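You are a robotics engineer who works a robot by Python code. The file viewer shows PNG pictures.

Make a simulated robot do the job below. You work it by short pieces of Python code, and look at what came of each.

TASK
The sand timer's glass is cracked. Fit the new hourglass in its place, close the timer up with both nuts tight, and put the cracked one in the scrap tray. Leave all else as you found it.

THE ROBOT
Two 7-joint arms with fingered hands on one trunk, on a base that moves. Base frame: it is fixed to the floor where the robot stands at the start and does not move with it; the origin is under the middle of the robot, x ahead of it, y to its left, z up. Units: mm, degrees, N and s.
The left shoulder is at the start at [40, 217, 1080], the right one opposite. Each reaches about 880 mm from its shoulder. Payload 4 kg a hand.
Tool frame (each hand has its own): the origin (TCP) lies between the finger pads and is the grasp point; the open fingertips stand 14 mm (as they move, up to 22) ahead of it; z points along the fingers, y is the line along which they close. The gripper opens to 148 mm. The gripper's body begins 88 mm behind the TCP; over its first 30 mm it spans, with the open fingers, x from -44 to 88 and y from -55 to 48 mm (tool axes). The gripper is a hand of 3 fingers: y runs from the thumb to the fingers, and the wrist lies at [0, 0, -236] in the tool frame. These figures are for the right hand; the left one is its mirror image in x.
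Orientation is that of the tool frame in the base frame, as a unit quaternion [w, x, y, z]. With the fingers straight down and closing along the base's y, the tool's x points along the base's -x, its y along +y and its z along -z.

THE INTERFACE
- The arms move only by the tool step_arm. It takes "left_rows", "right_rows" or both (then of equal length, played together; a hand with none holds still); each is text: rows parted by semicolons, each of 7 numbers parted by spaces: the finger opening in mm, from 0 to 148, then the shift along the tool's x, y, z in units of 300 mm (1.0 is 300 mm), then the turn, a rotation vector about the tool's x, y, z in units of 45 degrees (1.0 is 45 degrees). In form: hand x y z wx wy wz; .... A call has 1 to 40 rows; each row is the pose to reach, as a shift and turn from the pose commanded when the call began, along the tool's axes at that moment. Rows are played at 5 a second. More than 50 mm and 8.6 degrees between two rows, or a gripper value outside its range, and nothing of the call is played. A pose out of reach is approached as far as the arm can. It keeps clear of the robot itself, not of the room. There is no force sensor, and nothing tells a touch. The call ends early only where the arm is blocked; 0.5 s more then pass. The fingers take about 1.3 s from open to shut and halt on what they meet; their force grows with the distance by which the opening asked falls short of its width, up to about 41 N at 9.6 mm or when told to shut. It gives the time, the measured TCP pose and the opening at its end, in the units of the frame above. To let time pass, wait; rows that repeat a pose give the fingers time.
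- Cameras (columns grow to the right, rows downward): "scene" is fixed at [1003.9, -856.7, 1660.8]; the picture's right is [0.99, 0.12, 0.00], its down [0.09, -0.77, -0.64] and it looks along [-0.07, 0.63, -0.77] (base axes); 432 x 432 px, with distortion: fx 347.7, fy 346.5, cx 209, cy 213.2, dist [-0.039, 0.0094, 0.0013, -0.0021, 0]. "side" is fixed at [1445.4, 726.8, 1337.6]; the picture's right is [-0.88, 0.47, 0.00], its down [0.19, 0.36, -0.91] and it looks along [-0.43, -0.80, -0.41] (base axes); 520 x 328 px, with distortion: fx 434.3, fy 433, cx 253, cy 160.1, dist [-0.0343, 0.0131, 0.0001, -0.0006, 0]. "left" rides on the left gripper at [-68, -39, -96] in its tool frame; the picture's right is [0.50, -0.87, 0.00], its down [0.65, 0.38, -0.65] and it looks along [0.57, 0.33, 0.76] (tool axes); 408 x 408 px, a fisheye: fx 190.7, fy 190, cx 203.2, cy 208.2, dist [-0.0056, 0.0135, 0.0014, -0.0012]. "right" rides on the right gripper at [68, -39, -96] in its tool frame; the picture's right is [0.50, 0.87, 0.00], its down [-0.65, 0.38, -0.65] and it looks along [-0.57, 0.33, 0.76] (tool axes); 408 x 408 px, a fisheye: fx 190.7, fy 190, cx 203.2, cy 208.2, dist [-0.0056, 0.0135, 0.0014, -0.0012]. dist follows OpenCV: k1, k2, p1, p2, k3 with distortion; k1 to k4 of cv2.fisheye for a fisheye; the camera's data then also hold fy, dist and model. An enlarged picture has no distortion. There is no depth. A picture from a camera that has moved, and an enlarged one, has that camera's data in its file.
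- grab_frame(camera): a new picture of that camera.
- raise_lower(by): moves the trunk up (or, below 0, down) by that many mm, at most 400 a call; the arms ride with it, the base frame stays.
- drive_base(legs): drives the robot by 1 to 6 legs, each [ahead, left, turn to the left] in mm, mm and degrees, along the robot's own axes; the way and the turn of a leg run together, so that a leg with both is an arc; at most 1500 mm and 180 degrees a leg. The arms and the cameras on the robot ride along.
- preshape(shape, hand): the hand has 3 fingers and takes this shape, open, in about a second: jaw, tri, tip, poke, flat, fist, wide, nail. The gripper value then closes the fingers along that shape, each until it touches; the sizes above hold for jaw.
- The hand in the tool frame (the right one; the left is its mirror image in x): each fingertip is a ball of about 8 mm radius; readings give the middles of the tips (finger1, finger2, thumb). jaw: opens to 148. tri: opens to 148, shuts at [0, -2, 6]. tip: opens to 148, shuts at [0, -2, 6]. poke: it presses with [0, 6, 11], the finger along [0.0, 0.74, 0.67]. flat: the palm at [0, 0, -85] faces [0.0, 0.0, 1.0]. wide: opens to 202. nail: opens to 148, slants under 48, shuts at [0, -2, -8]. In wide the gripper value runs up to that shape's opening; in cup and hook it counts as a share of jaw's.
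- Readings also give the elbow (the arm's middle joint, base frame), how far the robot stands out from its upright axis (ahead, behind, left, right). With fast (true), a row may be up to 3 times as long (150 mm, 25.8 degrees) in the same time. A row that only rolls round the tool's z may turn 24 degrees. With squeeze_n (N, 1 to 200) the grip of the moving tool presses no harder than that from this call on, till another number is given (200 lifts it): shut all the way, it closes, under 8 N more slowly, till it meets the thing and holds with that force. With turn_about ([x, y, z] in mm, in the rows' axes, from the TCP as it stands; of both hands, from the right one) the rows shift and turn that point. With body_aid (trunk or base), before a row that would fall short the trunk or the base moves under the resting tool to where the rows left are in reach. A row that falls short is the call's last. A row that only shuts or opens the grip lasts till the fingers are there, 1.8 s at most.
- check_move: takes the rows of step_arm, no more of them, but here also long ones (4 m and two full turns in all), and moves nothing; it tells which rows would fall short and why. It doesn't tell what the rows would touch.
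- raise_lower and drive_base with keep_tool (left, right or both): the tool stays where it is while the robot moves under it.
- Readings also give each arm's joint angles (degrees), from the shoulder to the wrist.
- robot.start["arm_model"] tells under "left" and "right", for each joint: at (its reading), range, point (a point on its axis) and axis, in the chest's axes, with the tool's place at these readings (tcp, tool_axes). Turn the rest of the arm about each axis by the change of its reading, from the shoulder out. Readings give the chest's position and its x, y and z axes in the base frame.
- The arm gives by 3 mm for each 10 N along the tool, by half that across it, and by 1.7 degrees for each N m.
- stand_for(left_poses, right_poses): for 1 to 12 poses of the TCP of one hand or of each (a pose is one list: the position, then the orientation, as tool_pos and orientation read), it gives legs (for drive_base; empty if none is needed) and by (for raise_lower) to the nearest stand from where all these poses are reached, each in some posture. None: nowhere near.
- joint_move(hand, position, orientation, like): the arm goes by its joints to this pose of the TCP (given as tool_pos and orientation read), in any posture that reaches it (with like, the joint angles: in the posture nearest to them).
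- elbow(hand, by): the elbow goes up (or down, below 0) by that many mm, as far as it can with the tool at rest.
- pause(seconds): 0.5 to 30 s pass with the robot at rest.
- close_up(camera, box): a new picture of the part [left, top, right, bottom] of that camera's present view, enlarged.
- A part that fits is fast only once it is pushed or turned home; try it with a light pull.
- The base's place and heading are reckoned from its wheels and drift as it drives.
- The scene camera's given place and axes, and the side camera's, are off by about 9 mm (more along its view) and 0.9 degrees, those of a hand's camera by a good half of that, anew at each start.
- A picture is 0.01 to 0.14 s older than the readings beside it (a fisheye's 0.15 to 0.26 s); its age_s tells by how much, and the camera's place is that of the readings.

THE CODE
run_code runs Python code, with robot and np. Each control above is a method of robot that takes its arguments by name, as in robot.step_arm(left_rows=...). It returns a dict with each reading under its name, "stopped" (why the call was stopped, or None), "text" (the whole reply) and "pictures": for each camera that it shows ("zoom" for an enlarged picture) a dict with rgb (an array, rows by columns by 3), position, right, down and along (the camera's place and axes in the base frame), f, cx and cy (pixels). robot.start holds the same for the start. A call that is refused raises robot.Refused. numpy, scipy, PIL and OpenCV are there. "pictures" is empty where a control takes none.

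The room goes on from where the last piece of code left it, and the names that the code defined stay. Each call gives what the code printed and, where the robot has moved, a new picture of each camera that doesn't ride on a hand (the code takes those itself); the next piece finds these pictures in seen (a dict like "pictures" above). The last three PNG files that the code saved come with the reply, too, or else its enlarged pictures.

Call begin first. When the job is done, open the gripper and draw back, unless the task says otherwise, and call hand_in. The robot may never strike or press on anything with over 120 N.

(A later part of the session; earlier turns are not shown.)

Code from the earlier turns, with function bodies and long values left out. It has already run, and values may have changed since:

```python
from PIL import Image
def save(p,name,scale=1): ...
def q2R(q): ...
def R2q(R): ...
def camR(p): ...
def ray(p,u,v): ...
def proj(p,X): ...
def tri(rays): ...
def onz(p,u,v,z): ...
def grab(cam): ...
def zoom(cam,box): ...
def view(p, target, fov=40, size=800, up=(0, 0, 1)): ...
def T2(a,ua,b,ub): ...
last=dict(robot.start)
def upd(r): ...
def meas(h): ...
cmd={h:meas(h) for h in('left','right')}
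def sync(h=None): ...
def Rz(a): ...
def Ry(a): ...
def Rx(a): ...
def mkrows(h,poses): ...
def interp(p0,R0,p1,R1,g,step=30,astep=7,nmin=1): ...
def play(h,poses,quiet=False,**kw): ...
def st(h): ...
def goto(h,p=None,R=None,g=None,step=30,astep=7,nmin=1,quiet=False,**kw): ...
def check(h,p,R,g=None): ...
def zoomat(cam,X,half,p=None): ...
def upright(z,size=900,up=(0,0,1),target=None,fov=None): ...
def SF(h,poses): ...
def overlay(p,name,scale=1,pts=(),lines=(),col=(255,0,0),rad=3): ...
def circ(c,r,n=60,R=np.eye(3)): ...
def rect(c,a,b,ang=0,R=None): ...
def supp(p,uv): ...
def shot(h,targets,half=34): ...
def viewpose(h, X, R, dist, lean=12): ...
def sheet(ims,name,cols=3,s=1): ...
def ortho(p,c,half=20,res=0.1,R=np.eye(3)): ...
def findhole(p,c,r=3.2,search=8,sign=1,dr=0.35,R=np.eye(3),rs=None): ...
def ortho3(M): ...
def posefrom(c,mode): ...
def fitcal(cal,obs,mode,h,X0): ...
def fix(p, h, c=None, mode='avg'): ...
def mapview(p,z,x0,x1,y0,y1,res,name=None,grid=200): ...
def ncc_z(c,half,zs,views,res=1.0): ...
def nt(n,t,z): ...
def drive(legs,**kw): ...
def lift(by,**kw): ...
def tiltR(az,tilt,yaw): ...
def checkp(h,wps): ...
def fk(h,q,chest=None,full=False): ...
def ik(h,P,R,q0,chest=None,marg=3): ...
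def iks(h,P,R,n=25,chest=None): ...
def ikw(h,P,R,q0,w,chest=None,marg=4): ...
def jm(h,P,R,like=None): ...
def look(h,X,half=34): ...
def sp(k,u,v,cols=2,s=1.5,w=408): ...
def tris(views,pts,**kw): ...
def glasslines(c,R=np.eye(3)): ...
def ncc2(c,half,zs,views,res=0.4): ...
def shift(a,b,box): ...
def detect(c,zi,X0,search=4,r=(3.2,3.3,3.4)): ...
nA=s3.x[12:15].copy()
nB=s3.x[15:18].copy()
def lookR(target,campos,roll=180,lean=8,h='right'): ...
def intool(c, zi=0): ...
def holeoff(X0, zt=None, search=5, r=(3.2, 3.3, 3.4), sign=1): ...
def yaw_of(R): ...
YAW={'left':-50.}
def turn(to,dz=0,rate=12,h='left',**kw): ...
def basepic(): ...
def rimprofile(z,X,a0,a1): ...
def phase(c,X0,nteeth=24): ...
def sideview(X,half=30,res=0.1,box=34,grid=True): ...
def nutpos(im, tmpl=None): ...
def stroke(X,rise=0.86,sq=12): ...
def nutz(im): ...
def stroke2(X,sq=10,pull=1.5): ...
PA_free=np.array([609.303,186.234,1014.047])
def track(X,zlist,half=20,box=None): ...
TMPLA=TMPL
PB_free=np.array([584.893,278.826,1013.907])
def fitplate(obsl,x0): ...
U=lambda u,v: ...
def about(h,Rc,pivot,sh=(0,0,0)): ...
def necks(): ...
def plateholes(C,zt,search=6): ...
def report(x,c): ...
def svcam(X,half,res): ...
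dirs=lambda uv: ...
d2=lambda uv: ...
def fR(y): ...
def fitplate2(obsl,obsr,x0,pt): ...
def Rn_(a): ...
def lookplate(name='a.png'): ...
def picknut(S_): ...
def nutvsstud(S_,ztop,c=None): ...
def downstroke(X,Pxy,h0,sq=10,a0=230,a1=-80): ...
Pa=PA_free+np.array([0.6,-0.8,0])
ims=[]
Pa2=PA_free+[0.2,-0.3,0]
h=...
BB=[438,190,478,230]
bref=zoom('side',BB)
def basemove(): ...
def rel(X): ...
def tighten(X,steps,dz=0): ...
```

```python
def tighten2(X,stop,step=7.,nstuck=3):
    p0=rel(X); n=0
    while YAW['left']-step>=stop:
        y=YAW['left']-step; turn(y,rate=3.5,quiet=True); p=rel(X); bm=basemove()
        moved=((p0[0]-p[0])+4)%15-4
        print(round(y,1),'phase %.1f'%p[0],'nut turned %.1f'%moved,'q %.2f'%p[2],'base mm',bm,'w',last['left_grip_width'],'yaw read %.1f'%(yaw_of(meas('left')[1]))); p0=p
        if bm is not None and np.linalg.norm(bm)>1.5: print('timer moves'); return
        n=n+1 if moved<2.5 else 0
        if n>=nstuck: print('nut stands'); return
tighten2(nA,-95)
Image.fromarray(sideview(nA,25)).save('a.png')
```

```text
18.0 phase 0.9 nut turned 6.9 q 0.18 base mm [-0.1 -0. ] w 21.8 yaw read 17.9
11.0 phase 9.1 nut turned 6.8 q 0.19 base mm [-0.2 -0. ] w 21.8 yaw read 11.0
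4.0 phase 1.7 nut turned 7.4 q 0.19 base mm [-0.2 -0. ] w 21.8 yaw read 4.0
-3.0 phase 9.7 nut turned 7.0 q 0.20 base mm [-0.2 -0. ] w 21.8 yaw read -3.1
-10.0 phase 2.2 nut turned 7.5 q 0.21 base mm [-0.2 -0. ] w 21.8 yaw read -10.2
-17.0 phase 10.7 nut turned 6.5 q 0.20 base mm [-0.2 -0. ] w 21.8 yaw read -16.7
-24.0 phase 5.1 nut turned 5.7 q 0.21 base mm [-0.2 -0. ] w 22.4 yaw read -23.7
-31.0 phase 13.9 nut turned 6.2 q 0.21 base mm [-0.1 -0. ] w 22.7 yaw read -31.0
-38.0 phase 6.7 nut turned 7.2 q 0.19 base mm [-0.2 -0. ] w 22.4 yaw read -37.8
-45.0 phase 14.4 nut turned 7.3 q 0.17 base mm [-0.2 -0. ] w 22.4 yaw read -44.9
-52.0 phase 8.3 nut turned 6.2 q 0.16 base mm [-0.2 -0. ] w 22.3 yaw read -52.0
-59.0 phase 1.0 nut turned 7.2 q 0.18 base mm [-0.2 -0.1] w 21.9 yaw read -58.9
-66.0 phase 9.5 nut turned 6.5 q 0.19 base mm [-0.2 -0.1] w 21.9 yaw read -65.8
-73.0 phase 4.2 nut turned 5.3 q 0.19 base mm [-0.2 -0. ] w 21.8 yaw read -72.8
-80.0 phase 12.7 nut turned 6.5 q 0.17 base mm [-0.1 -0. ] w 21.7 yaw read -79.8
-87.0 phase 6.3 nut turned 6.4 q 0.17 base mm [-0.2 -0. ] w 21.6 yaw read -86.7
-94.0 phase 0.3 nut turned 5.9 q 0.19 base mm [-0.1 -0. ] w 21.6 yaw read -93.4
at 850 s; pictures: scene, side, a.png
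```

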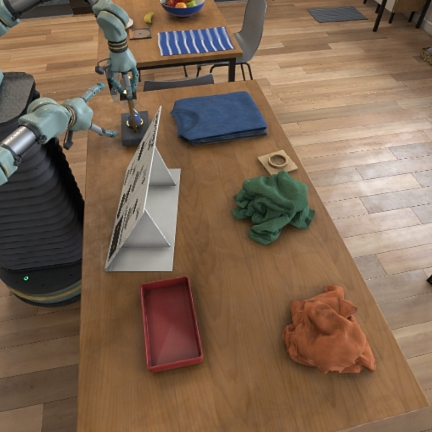

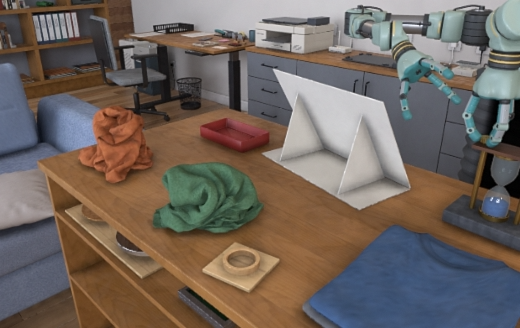

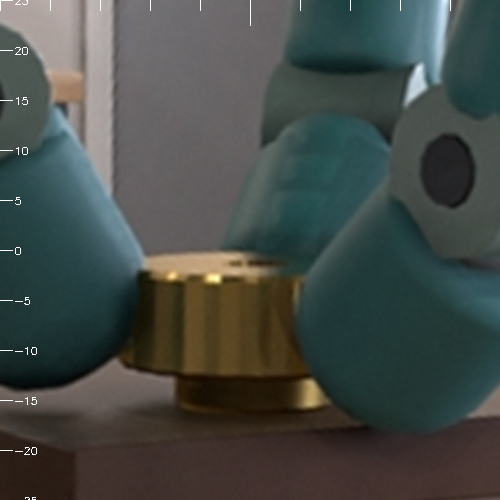

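```python
goto('left',g=42,quiet=True); print('released',rel(nA)); turn(-80,rate=10,quiet=True); upd(robot.pause(seconds=0.5)); iA=sideview(nA,25)
goto('left',[Pa2[0],Pa2[1],1009.8],quiet=True)
turn(60,rate=22,quiet=True); print('free',rel(nA))
goto('left',g=0,squeeze_n=15,quiet=True)
tighten2(nA,-40)
sheet([iA,TMPLA],'a.png',cols=2,s=1.5)
```

```text
released (np.float64(1.3397023275994533), np.float64(5.025421952484223), np.float64(0.1895268897484662))
free (np.float64(0.36261274853240716), np.float64(0.44339382237694025), np.float64(0.2043723976025101))
53.0 phase 0.7 nut turned -0.4 q 0.19 base mm [-0.1 -0. ] w 23.7 yaw read 53.1
46.0 phase 0.2 nut turned 0.5 q 0.19 base mm [-0.2 -0. ] w 23.7 yaw read 46.5
39.0 phase 6.7 nut turned 8.5 q 0.19 base mm [-0.2 -0. ] w 23.2 yaw read 39.6
32.0 phase 14.1 nut turned 7.6 q 0.18 base mm [-0.2 -0. ] w 23.3 yaw read 32.5
25.0 phase 7.7 nut turned 6.4 q 0.16 base mm [-0.2 -0. ] w 23.3 yaw read 25.4
18.0 phase 1.9 nut turned 5.8 q 0.20 base mm [-0.2 -0. ] w 23.2 yaw read 18.6
11.0 phase 14.8 nut turned 2.1 q 0.28 base mm [-0.5  0.7] w 21.0 yaw read 10.7
4.0 phase 1.0 nut turned -1.3 q 0.20 base mm [-0.5  0.7] w 8.0 yaw read 3.6
-3.0 phase 10.8 nut turned 5.2 q 0.26 base mm [-0.5  0.8] w 0.0 yaw read -3.2
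-10.0 phase 12.3 nut turned -1.5 q 0.20 base mm [-0.4  0.7] w 0.0 yaw read -10.1
-17.0 phase 11.1 nut turned 1.2 q 0.23 base mm [-0.2  0.2] w 0.0 yaw read -17.2
-24.0 phase 11.5 nut turned -0.4 q 0.10 base mm [-0.2  0.5] w 0.0 yaw read -24.1
nut stands
at 877 s; pictures: scene, side, a.png
```

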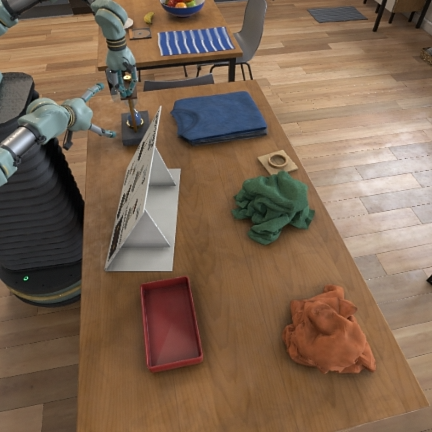

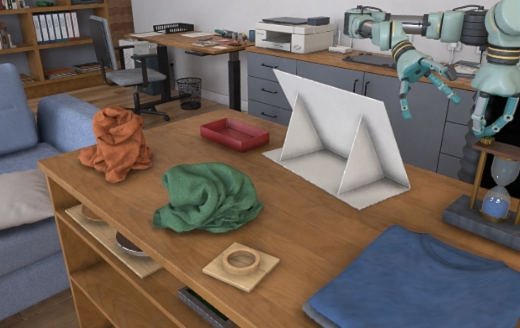

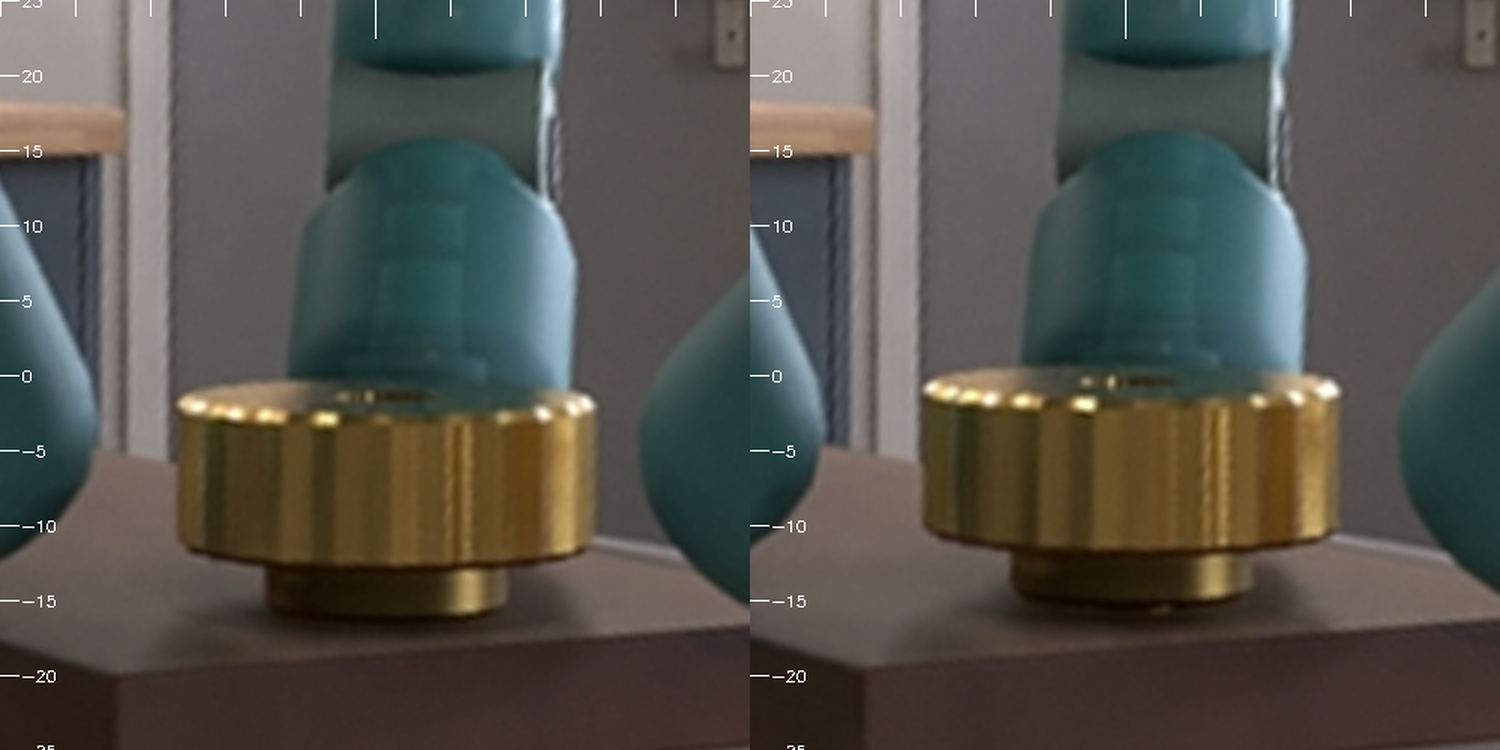

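```python
st('left'); i0=sideview(nA+[0,0,5],30); zl=zoom('left',[160,150,250,240])
goto('left',cmd['left'][0]+[0,0,12],step=3,quiet=True); goto('left',g=44,quiet=True); turn(-80,rate=15,quiet=True)
upd(robot.pause(seconds=0.5)); iA2=sideview(nA,25); print(basemove(),nutpos(iA2),nutpos(iA),rel(nA))
sheet([i0,zl],'a.png',cols=2); sheet([iA2,iA,TMPLA],'b.png',cols=3,s=1.2); sheet([bref,zoom('side',BB)],'c.png',cols=2)
```

```text
left t 877.2 pos [ 609.9  179.6 1017.9] err [ 0.397 -6.334  8.1  ] aerr [-1.063 -0.594 -0.125] grip 0.0 J [113.0, 11.7, -111.9, 84.0, -91.4, 89.9, -89.9]
[-0.8  2. ] (3.0, -0.8, 0.9) (0.0, -1.0, 0.97) (np.float64(14.52391345992999), np.float64(4.291870310583306), np.float64(0.1800188900174649))
at 882 s; pictures: scene, side, a.png, b.png, c.png
```

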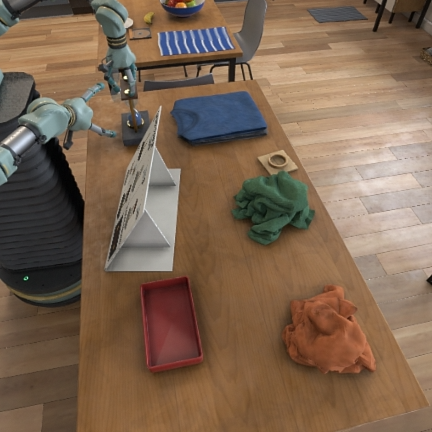

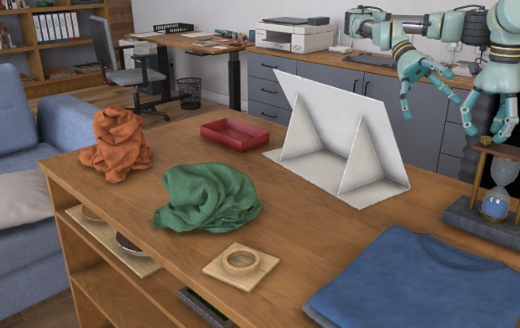

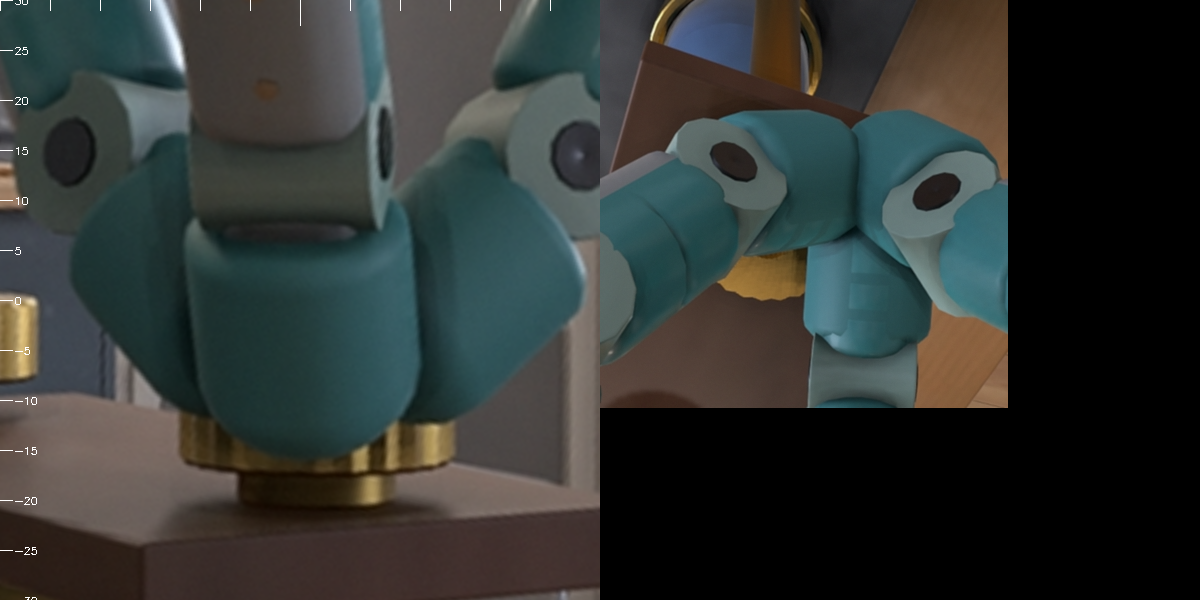

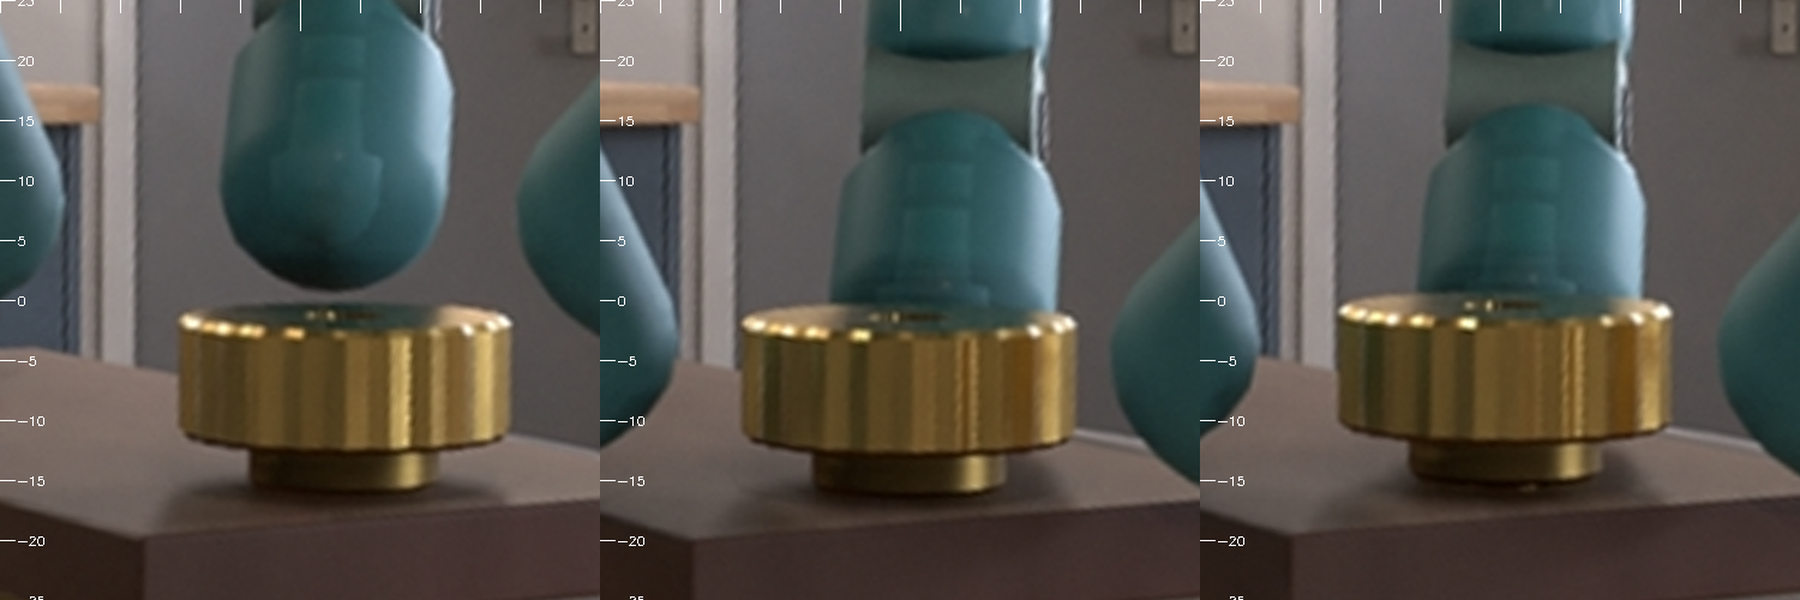

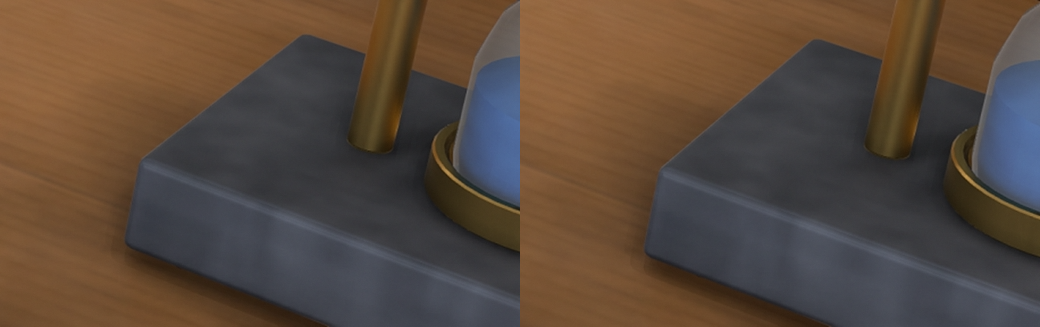

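```python
goto('left',[Pa2[0]+3,Pa2[1]+2,1036],step=8,quiet=True)
def measure_nuts(yaws=(-40,140)):
    out=[[],[]]
    for y in yaws:
        turn(y,rate=22,quiet=True); c=shot('left',[nA,nB])
        for j,X0 in enumerate([nA,nB]):
            X,rr,sc,im=findhole(fix(c['z'][j],'left',c),X0,search=9,rs=[3.3,3.4]); print(y,'AB'[j],X,round(sc,2))
            if sc>0.3: out[j].append(X)
    return np.mean(out[0],0),np.mean(out[1],0)
nA0,nB0=nA.copy(),nB.copy()
nA,nB=measure_nuts(); print(nA-nA0,nB-nB0,np.linalg.norm(nA-nB))
Pb2=PB_free+(nB-nB0); goto('left',[Pb2[0],Pb2[1],1030],step=15,quiet=True); turn(230,rate=22,quiet=True)
off,sc,im,c=holeoff(nB); print(off,sc)
Pb2[:2]+=off[:2]*0.6
goto('left',[Pb2[0],Pb2[1],1007.8],step=4)
off,sc,im,c=holeoff(nB+[0,0,0.5]); print(off,sc)
sheet([c['z'][0],sideview(nB,25)],'a.png',cols=2,s=1.3)
```

```text
-40 A [ 613.644  189.156 1007.   ] 0.49
-40 B [ 589.074  284.475 1007.   ] 0.14
140 A [ 613.544  189.056 1007.   ] 0.48
140 B [ 587.274  281.775 1007.   ] 1.04
[4.25 2.25 0.  ] [2.1 1.6 0. ] 96.334383092392
[-0.255 -1.364  0.   ] 0.9621830929403107
left t 893.0 pos [ 587.1  281.6 1009.6] err [0.26  1.992 1.8  ] aerr [ 0.     0.    -0.202] grip 44.5 J [114.0, 24.8, -114.4, 91.7, -95.3, 91.1, 158.3]
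[-0.559 -0.701  0.   ] 0.989524045313854
at 893 s; pictures: scene, side, a.png
```

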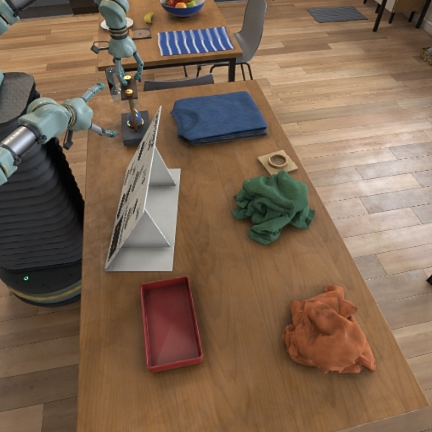

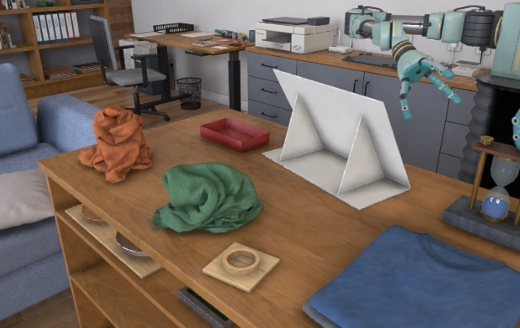

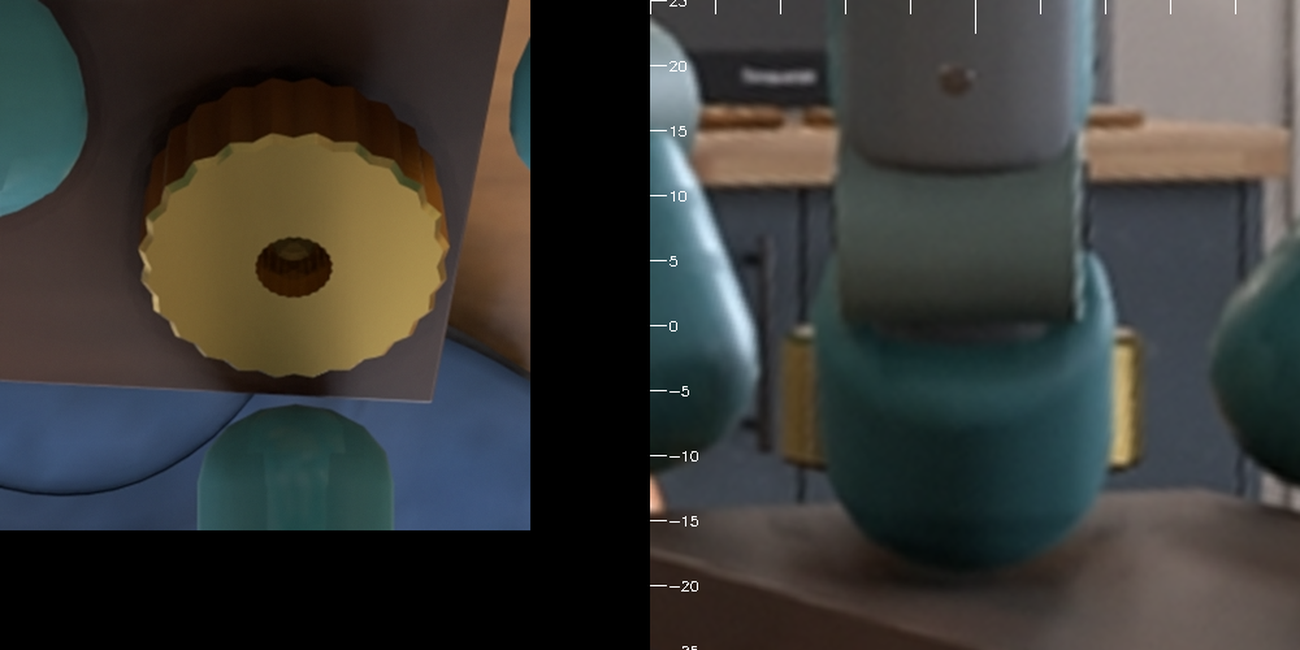

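```python
import inspect
bref=zoom('side',BB)
goto('left',g=0,squeeze_n=15)
print(last['left_grip_width'], meas('left')[0])
tighten(nB,[190,150,110,70,30])
c=shot('left',[nB]); 
save(c['z'][0]['rgb'],'a.png') if False else None
import PIL.Image as I
I.fromarray(c['z'][0]['rgb']).save('a.png')
I.fromarray(sideview(nB)).save('b.png')
```

```text
left t 895.2 pos [ 587.8  281.2 1009.6] err [0.96  1.592 1.8  ] aerr [ 0.     0.    -0.202] grip 23.8 J [113.9, 24.7, -114.4, 91.6, -95.3, 91.1, 158.3]
23.8 [ 587.8  281.2 1009.6]
190 phase 3.5 slip 1.6 q 0.18 base mm [0.1 0. ] w 24.4 yaw read 189.9
150 phase 8.3 slip -0.2 q 0.16 base mm [0. 0.] w 24.4 yaw read 149.9
110 phase 12.9 slip -0.4 q 0.18 base mm [0. 0.] w 24.3 yaw read 110.0
70 phase 2.0 slip -0.9 q 0.18 base mm [-0.  0.] w 24.4 yaw read 70.0
30 phase 7.6 slip 0.6 q 0.16 base mm [-0.  0.] w 24.1 yaw read 29.9
at 907 s; pictures: scene, side, a.png, b.png
```

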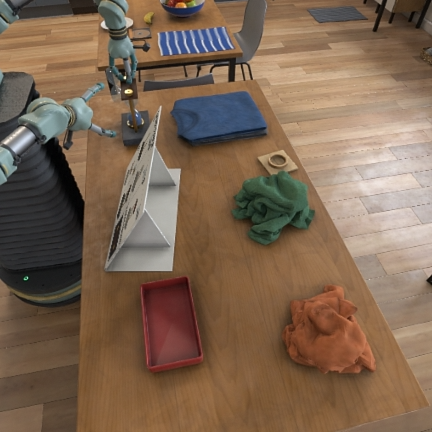

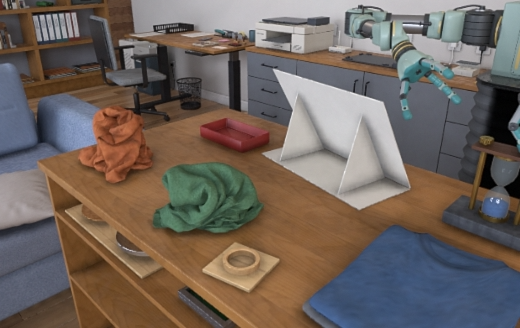

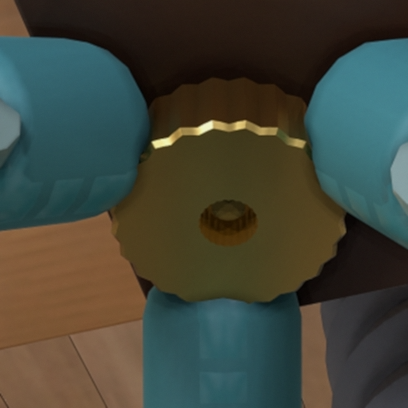

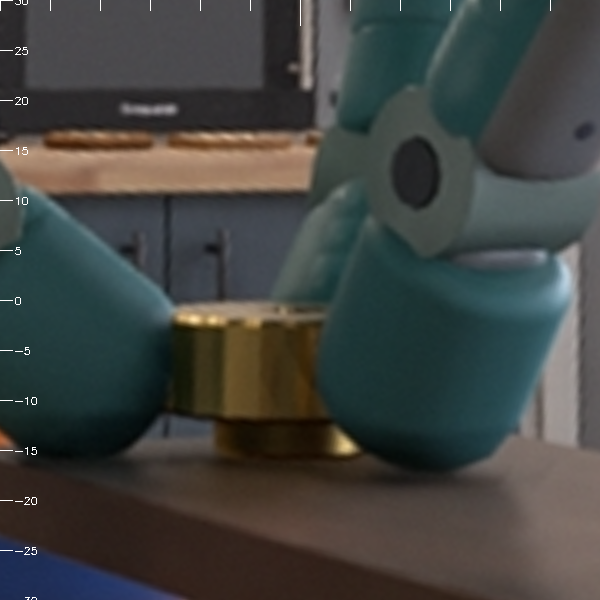

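```python
def tighten3(X,stop,step=7.,nstuck=3,wmin=21):
    p0=rel(X); n=0
    while YAW['left']-step>=stop:
        y=YAW['left']-step; turn(y,rate=3.5,quiet=True); p=rel(X); bm=basemove()
        moved=((p0[0]-p[0])+4)%15-4
        print(round(y,1),'phase %.1f'%p[0],'nut turned %.1f'%moved,'q %.2f'%p[2],'base mm',bm,'w',last['left_grip_width'],'yaw read %.1f'%(yaw_of(meas('left')[1])),'pos',meas('left')[0]); p0=p
        if bm is not None and np.linalg.norm(bm)>1.5: print('timer moves'); return 'moves'
        if last['left_grip_width']<wmin: print('narrow'); return 'narrow'
        n=n+1 if moved<2.5 else 0
        if n>=nstuck: print('nut stands'); return 'stands'
tighten3(nB,-60)
c=shot('left',[nB]); 
I.fromarray(c['z'][0]['rgb']).save('a.png')
I.fromarray(sideview(nB)).save('b.png')
```

```text
23.0 phase 4.5 nut turned 3.8 q 0.09 base mm [-0.  0.] w 23.9 yaw read 23.1 pos [ 586.1  281.9 1007.8]
16.0 phase 9.7 nut turned 9.8 q 0.17 base mm [0. 0.] w 24.3 yaw read 16.0 pos [ 586.   282.2 1008. ]
9.0 phase 3.7 nut turned 6.0 q 0.15 base mm [-0.  0.] w 24.5 yaw read 9.2 pos [ 585.9  283.2 1007.2]
2.0 phase 12.6 nut turned 6.1 q 0.05 base mm [-0.   0.1] w 24.9 yaw read 1.8 pos [ 585.9  283.2 1007.2]
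-5.0 phase 2.2 nut turned 10.4 q 0.15 base mm [0. 0.] w 24.8 yaw read -4.9 pos [ 585.9  283.3 1007.1]
-12.0 phase 9.6 nut turned 7.6 q 0.20 base mm [-0.  0.] w 24.8 yaw read -11.9 pos [ 585.8  283.5 1007.1]
-19.0 phase 2.9 nut turned 6.7 q 0.17 base mm [-0.  0.] w 24.5 yaw read -19.1 pos [ 585.9  283.7 1007.3]
-26.0 phase 12.0 nut turned 5.9 q 0.18 base mm [0. 0.] w 24.5 yaw read -26.0 pos [ 586.3  283.7 1008.1]
-33.0 phase 6.2 nut turned 5.8 q 0.19 base mm [-0.  0.] w 24.0 yaw read -32.9 pos [ 586.4  283.7 1008.1]
-40.0 phase 13.1 nut turned 8.0 q 0.18 base mm [-0.  0.] w 24.0 yaw read -39.8 pos [ 586.6  283.8 1008.1]
-47.0 phase 5.5 nut turned 7.6 q 0.19 base mm [-0.  0.] w 24.0 yaw read -47.1 pos [ 586.7  283.8 1008.2]
-54.0 phase 13.9 nut turned 6.6 q 0.18 base mm [-0.  0.] w 24.7 yaw read -53.6 pos [ 587.   283.6 1008.8]
at 928 s; pictures: scene, side, a.png, b.png
```

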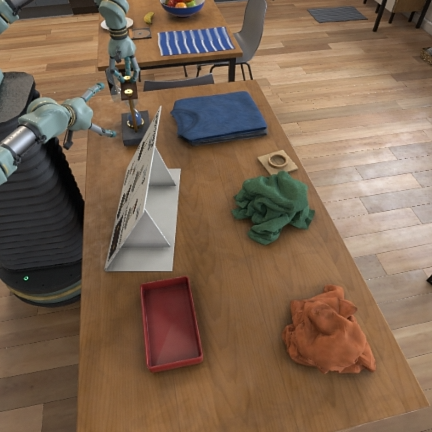

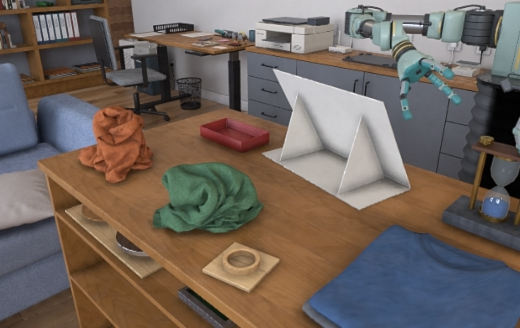

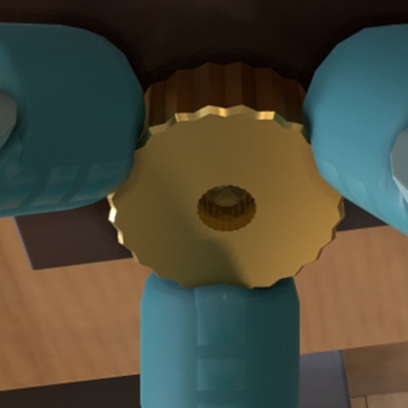

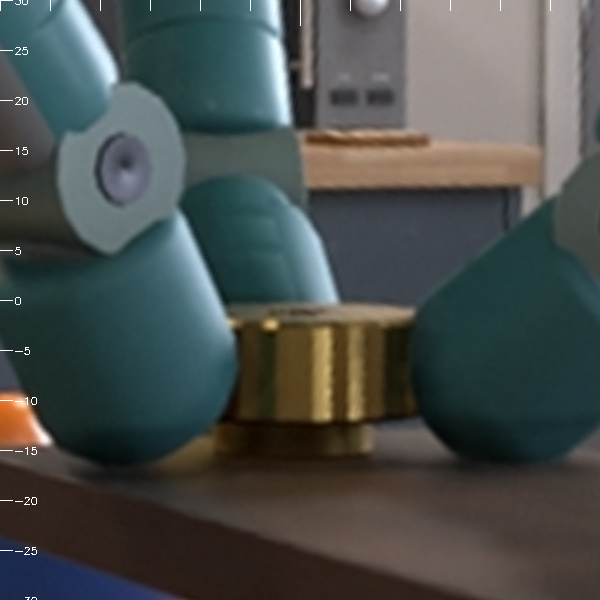

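```python
tighten3(nB,-92)
c=shot('left',[nB]); 
I.fromarray(c['z'][0]['rgb']).save('a.png')
I.fromarray(sideview(nB)).save('b.png')
```

```text
-61.0 phase 7.7 nut turned 7.2 q 0.20 base mm [0. 0.] w 24.7 yaw read -60.9 pos [ 587.3  283.5 1008.8]
-68.0 phase 2.0 nut turned 5.7 q 0.17 base mm [0. 0.] w 24.1 yaw read -67.6 pos [ 587.5  283.5 1008.9]
-75.0 phase 10.2 nut turned 6.8 q 0.17 base mm [-0.  0.] w 24.1 yaw read -74.7 pos [ 587.1  282.1 1007.9]
-82.0 phase 3.4 nut turned 6.8 q 0.22 base mm [0. 0.] w 24.1 yaw read -81.7 pos [ 587.3  282.  1007.9]
-89.0 phase 11.7 nut turned 6.7 q 0.19 base mm [0. 0.] w 24.1 yaw read -88.7 pos [ 587.6  281.8 1008. ]
at 937 s; pictures: scene, side, a.png, b.png
```

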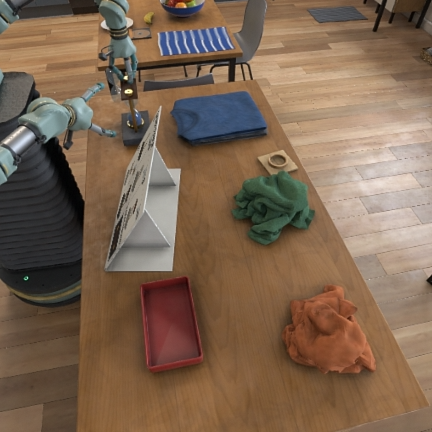

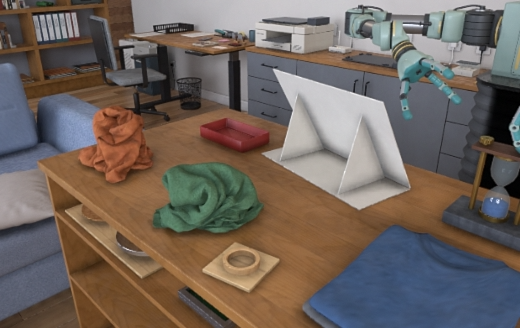

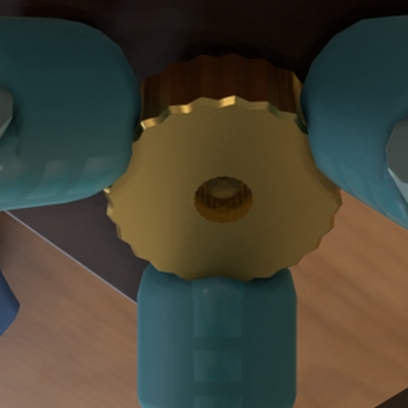

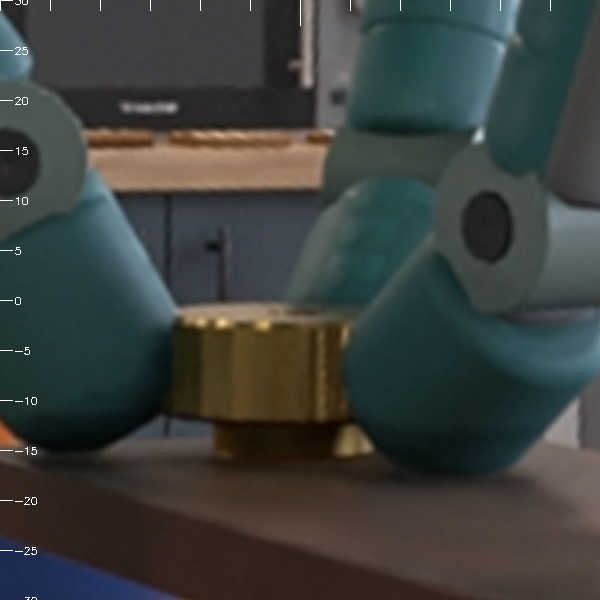

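```python
goto('left',g=44)
goto('left',p=cmd['left'][0]+[0,0,3],quiet=True)
turn(150,rate=20,quiet=True)
goto('left',p=cmd['left'][0]-[0,0,3],quiet=True)
print(basemove())
goto('left',g=0,squeeze_n=15)
r=tighten3(nB,90)
c=shot('left',[nB]); 
I.fromarray(c['z'][0]['rgb']).save('a.png')
I.fromarray(sideview(nB)).save('b.png')
```

```text
left t 937.9 pos [ 587.4  282.6 1008.5] err [0.56  2.992 0.7  ] aerr [-0.079 -0.244 -0.19 ] grip 44.5 J [115.6, 24.1, -117.4, 92.0, -92.5, 87.8, -160.0]
[0.1 0. ]
left t 944.1 pos [ 585.7  282.8 1007.1] err [-1.14   3.192 -0.7  ] aerr [-0.111  0.03  -0.018] grip 23.4 J [114.9, 24.4, -116.0, 91.8, -93.6, 89.4, 78.5]
143.0 phase 12.3 nut turned -0.1 q 0.20 base mm [0.1 0. ] w 23.1 yaw read 143.2 pos [ 588.2  283.1 1008.8]
136.0 phase 8.1 nut turned 4.3 q 0.19 base mm [0. 0.] w 22.6 yaw read 136.5 pos [ 588.2  282.8 1009.1]
129.0 phase 0.6 nut turned 7.4 q 0.17 base mm [0.1 0. ] w 22.5 yaw read 129.4 pos [ 588.3  282.6 1009. ]
122.0 phase 8.4 nut turned 7.2 q 0.17 base mm [0. 0.] w 22.9 yaw read 122.4 pos [ 586.9  282.3 1009.8]
115.0 phase 8.6 nut turned -0.2 q 0.19 base mm [0. 0.] w 22.5 yaw read 115.6 pos [ 587.1  283.2 1007.5]
108.0 phase 5.0 nut turned 3.6 q 0.17 base mm [0.1 0. ] w 23.0 yaw read 108.2 pos [ 587.4  283.5 1007.4]
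101.0 phase 13.9 nut turned 6.1 q 0.19 base mm [0.1 0. ] w 23.4 yaw read 101.6 pos [ 587.3  283.  1007.4]
94.0 phase 6.9 nut turned 7.1 q 0.19 base mm [0. 0.] w 23.7 yaw read 94.2 pos [ 587.1  282.9 1007.4]
at 957 s; pictures: scene, side, a.png, b.png
```

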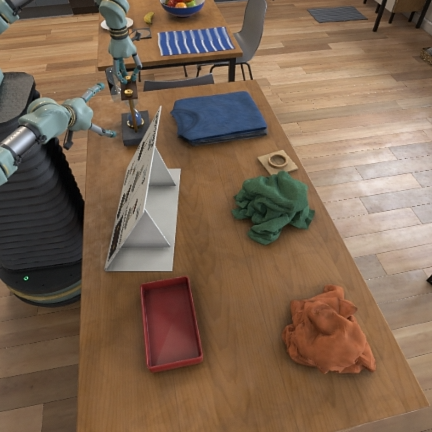

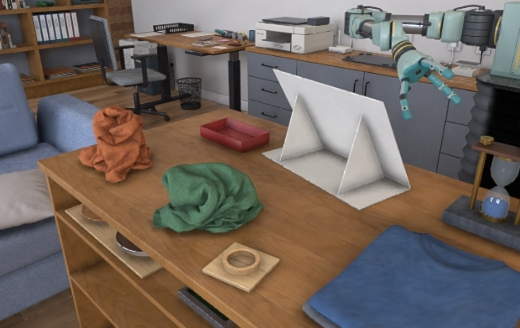

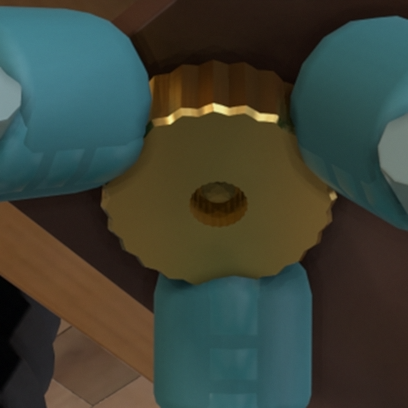

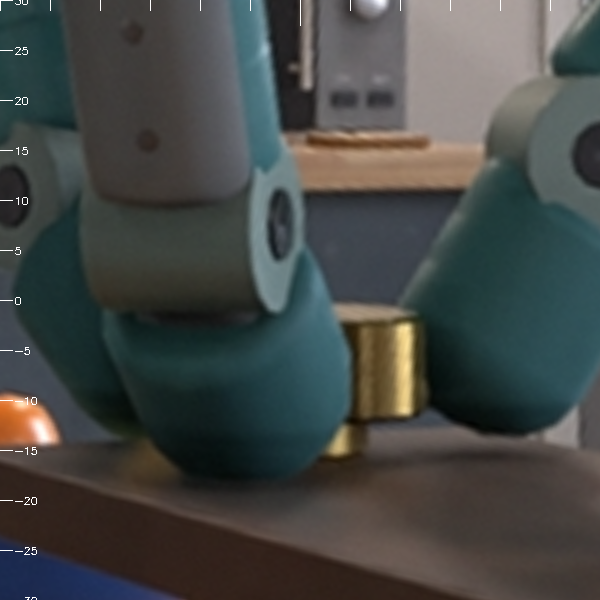

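```python
r=tighten3(nB,35)
c=shot('left',[nB]); 
I.fromarray(c['z'][0]['rgb']).save('a.png')
I.fromarray(sideview(nB)).save('b.png')
```

```text
87.0 phase 1.9 nut turned 5.0 q 0.21 base mm [0.1 0. ] w 23.4 yaw read 87.7 pos [ 587.2  282.8 1007.5]
80.0 phase 14.9 nut turned 2.0 q 0.03 base mm [0.1 0. ] w 19.6 yaw read 80.0 pos [ 586.1  284.8 1009.1]
narrow
at 962 s; pictures: scene, side, a.png, b.png
```

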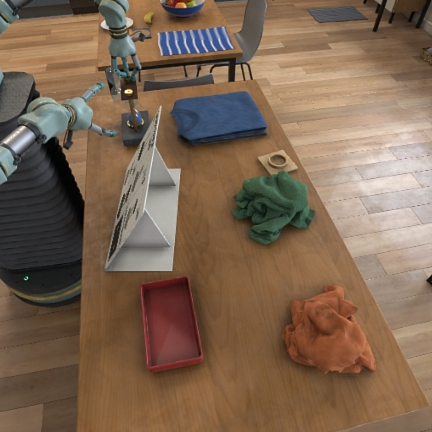

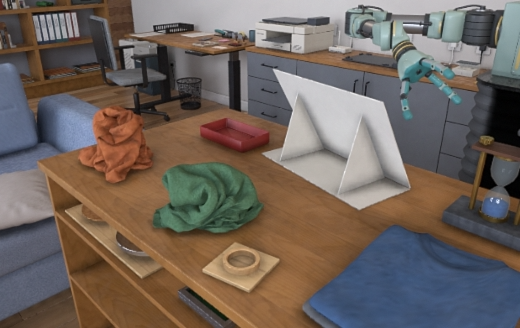

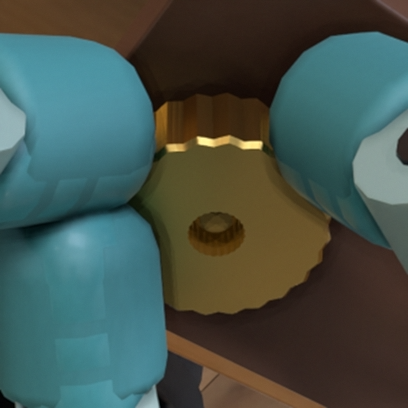

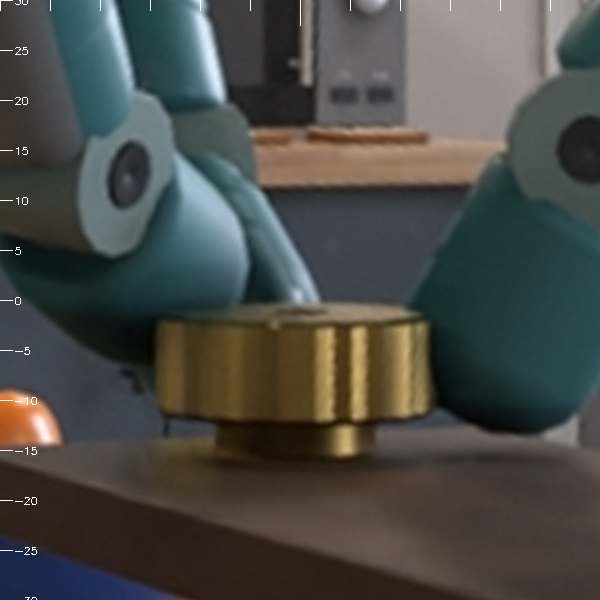

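```python
goto('left',g=44)
goto('left',p=cmd['left'][0]+[0,0,3],quiet=True)
turn(150,rate=20,quiet=True)
goto('left',p=cmd['left'][0]-[0,0,3],quiet=True)
print(basemove(), holeoff(nB,4,(3.3,3.4)) if True else None)
I.fromarray(sideview(nB)).save('b.png')
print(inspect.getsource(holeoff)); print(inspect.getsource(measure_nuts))
```

```text
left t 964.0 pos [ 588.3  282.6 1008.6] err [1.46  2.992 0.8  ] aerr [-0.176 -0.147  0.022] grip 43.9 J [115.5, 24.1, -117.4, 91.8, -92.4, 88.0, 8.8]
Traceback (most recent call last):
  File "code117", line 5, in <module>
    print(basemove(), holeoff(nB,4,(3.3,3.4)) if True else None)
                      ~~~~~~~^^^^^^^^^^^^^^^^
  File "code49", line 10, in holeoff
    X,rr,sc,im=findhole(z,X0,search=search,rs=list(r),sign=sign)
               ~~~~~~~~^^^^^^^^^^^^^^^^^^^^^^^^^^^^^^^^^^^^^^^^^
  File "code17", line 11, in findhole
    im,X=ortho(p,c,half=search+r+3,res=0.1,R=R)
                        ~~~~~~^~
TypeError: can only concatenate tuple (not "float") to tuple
at 967 s; pictures: scene, side, 1664_zoom.png, 1667_zoom.png
```

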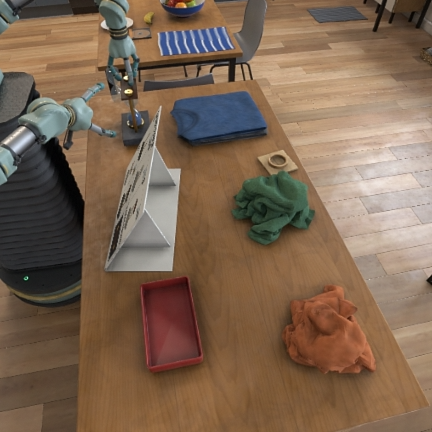

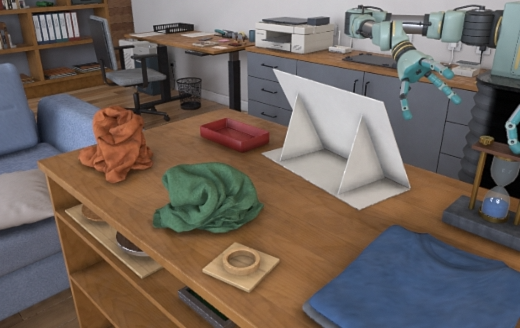

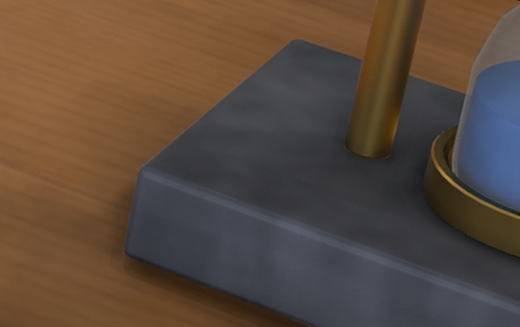

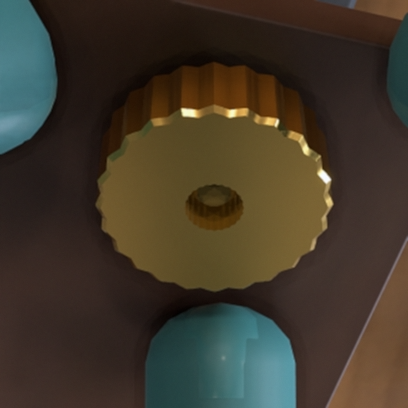

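```python
print(basemove(), holeoff(nB,search=4))
print(last.keys())
print({k:v for k,v in last.items() if 'left' in k})
I.fromarray(sideview(nB)).save('b.png')
```

```text
[0.1 0. ] (array([-0.873, -0.625,  0.   ]), np.float64(0.3748456438408795), array([[[247, 246, 203],
        [244, 246, 203],
        [245, 247, 206],
        ...,
        [ 55,  43,  39],
        [ 56,  44,  40],
        [ 56,  43,  39]],

       [[245, 248, 201],
        [242, 245, 198],
        [243, 246, 199],
        ...,
        [ 55,  42,  38],
        [ 56,  43,  39],
        [ 56,  43,  39]],

       [[244, 248, 200],
        [242, 246, 196],
        [243, 246, 196],
        ...,
        [ 55,  42,  37],
        [ 55,  42,  38],
        [ 56,  43,  38]],

       ...,

       [[ 69,  49,  26],
        [ 80,  60,  33],
        [ 90,  70,  40],
        ...,
        [ 35,  24,  22],
        [ 36,  25,  21],
        [ 37,  26,  22]],

       [[ 50,  33,  16],
        [ 57,  39,  19],
        [ 67,  48,  25],
        ...,
        [ 35,  24,  22],
        [ 35,  24,  21],
        [ 35,  24,  21]],

       [[ 40,  25,  14],
        [ 42,  26,  13],
        [ 46,  29,  14],
        ...,
        [ 34,  24,  22],
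        [ 34,  23,  21],
        [ 34,  24,  20]]], shape=(203, 203, 3), dtype=uint8), {'h': 'left', 'full': {'position': array([ 548.6,  350.3, 1105.3]), 'right': array([ 0.868,  0.496, -0.002]), 'down': array([ 0.378, -0.658,  0.652]), 'along': array([ 0.323, -0.566, -0.758]), 'f': 190.7, 'cx': 203.2, 'cy': 208.2, 'fy': 190.0, 'dist': array([-0.006,  0.013,  0.001, -0.001]), 'model': 'fisheye', 'age_s': 0.197, 'rgb': array([[[0, 0, 0],
        [1, 0, 0],
        [0, 0, 0],
        ...,
        [1, 0, 0],
        [1, 0, 0],
        [0, 0, 0]],

       [[0, 0, 0],
        [0, 0, 0],
        [0, 0, 0],
        ...,
        [1, 0, 0],
        [0, 0, 0],
        [1, 1, 1]],

       [[0, 0, 0],
        [0, 0, 0],
        [0, 1, 0],
        ...,
        [0, 0, 0],
        [1, 1, 1],
        [1, 1, 0]],

       ...,

       [[0, 0, 0],
        [0, 0, 0],
        [0, 0, 0],
        ...,
        [0, 0, 0],
        [0, 0, 0],
        [1, 1, 1]],

       [[0, 0, 0],
        [2, 2, 1],
        [0, 0, 0],
        ...,
        [1, 1, 1],
        [0, 0, 0],
        [0, 0, 0]],

       [[1, 0, 0],
        [0, 1, 0],
        [1, 2, 1],
        ...,
        [0, 0, 0],
        [1, 0, 1],
        [0, 0, 1]]], shape=(408, 408, 3), dtype=uint8)}, 'z': [{'position': array([ 548.6,  350.3, 1105.3]), 'right': array([ 0.868,  0.496, -0.002]), 'down': array([ 0.378, -0.658,  0.652]), 'along': array([ 0.323, -0.566, -0.758]), 'f': 1115.1, 'cx': 205.3, 'cy': 241.9, 'age_s': 0.197, 'rgb': array([[[ 60, 112, 117],
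        [ 61, 113, 118],
        [ 61, 113, 118],
        ...,
        [119,  84,  54],
        [119,  85,  54],
        [119,  85,  54]],

       [[ 62, 114, 119],
        [ 61, 113, 118],
        [ 60, 112, 117],
        ...,
        [120,  85,  55],
        [120,  86,  54],
        [120,  86,  54]],

       [[ 62, 114, 119],
        [ 62, 114, 120],
        [ 62, 115, 121],
        ...,
        [120,  84,  55],
        [120,  85,  54],
        [120,  86,  55]],

       ...,

       [[ 70,  51,  46],
        [ 69,  50,  45],
        [ 69,  50,  45],
        ...,
        [116,  84,  60],
        [115,  84,  59],
        [116,  85,  60]],

       [[ 72,  52,  46],
        [ 70,  51,  46],
        [ 69,  50,  45],
        ...,
        [115,  83,  58],
        [115,  84,  59],
        [116,  85,  60]],

       [[ 71,  51,  45],
        [ 70,  50,  45],
        [ 70,  51,  46],
        ...,
        [115,  83,  58],
        [115,  83,  58],
        [115,  83,  59]]], shape=(408, 408, 3), dtype=uint8)}], 'P': array([ 586.6,  282. , 1008.4]), 'R': array([[ 0.865, -0.502, -0.004],
       [-0.502, -0.865, -0.001],
       [-0.003,  0.003, -1.   ]]), 'cmd': (array([ 586.84 ,  279.608, 1007.8  ]), array([[ 0.866, -0.5  ,  0.   ],
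       [-0.5  , -0.866, -0.   ],
       [ 0.   ,  0.   , -1.   ]]))})
dict_keys(['stopped', 'text', 't', 'left_tool_pos', 'left_orientation', 'left_grip_width', 'left_shape', 'left_fingertips', 'left_joint angles', 'left_elbow', 'right_tool_pos', 'right_orientation', 'right_grip_width', 'right_shape', 'right_fingertips', 'right_joint angles', 'right_elbow', 'trunk travel left (down, up)', 'robot x, y, heading', 'stands out', 'chest position', 'chest axes', 'pictures', 'arm_model', "right joints allow a turn about the tool's z of", "left joints allow a turn about the tool's z of", 'right hand out of reach, approached as far as the arm can'])
{'left_tool_pos': [586.6, 282.0, 1008.4], 'left_orientation': [0.001, 0.965, -0.26, -0.002], 'left_grip_width': 43.9, 'left_shape': 'tri', 'left_fingertips': [[-25.7, 14.6, 4.7], [25.6, 14.9, 6.2], [0.2, -29.7, 5.6]], 'left_joint angles': [115.3, 24.0, -117.1, 91.7, -92.7, 88.6, 78.5], 'left_elbow': [368.7, 450.7, 1309.3], 'trunk travel left (down, up)': [-346.0, 160.0], "left joints allow a turn about the tool's z of": [250.0, -90.0]}
at 968 s; pictures: scene, side, b.png
```

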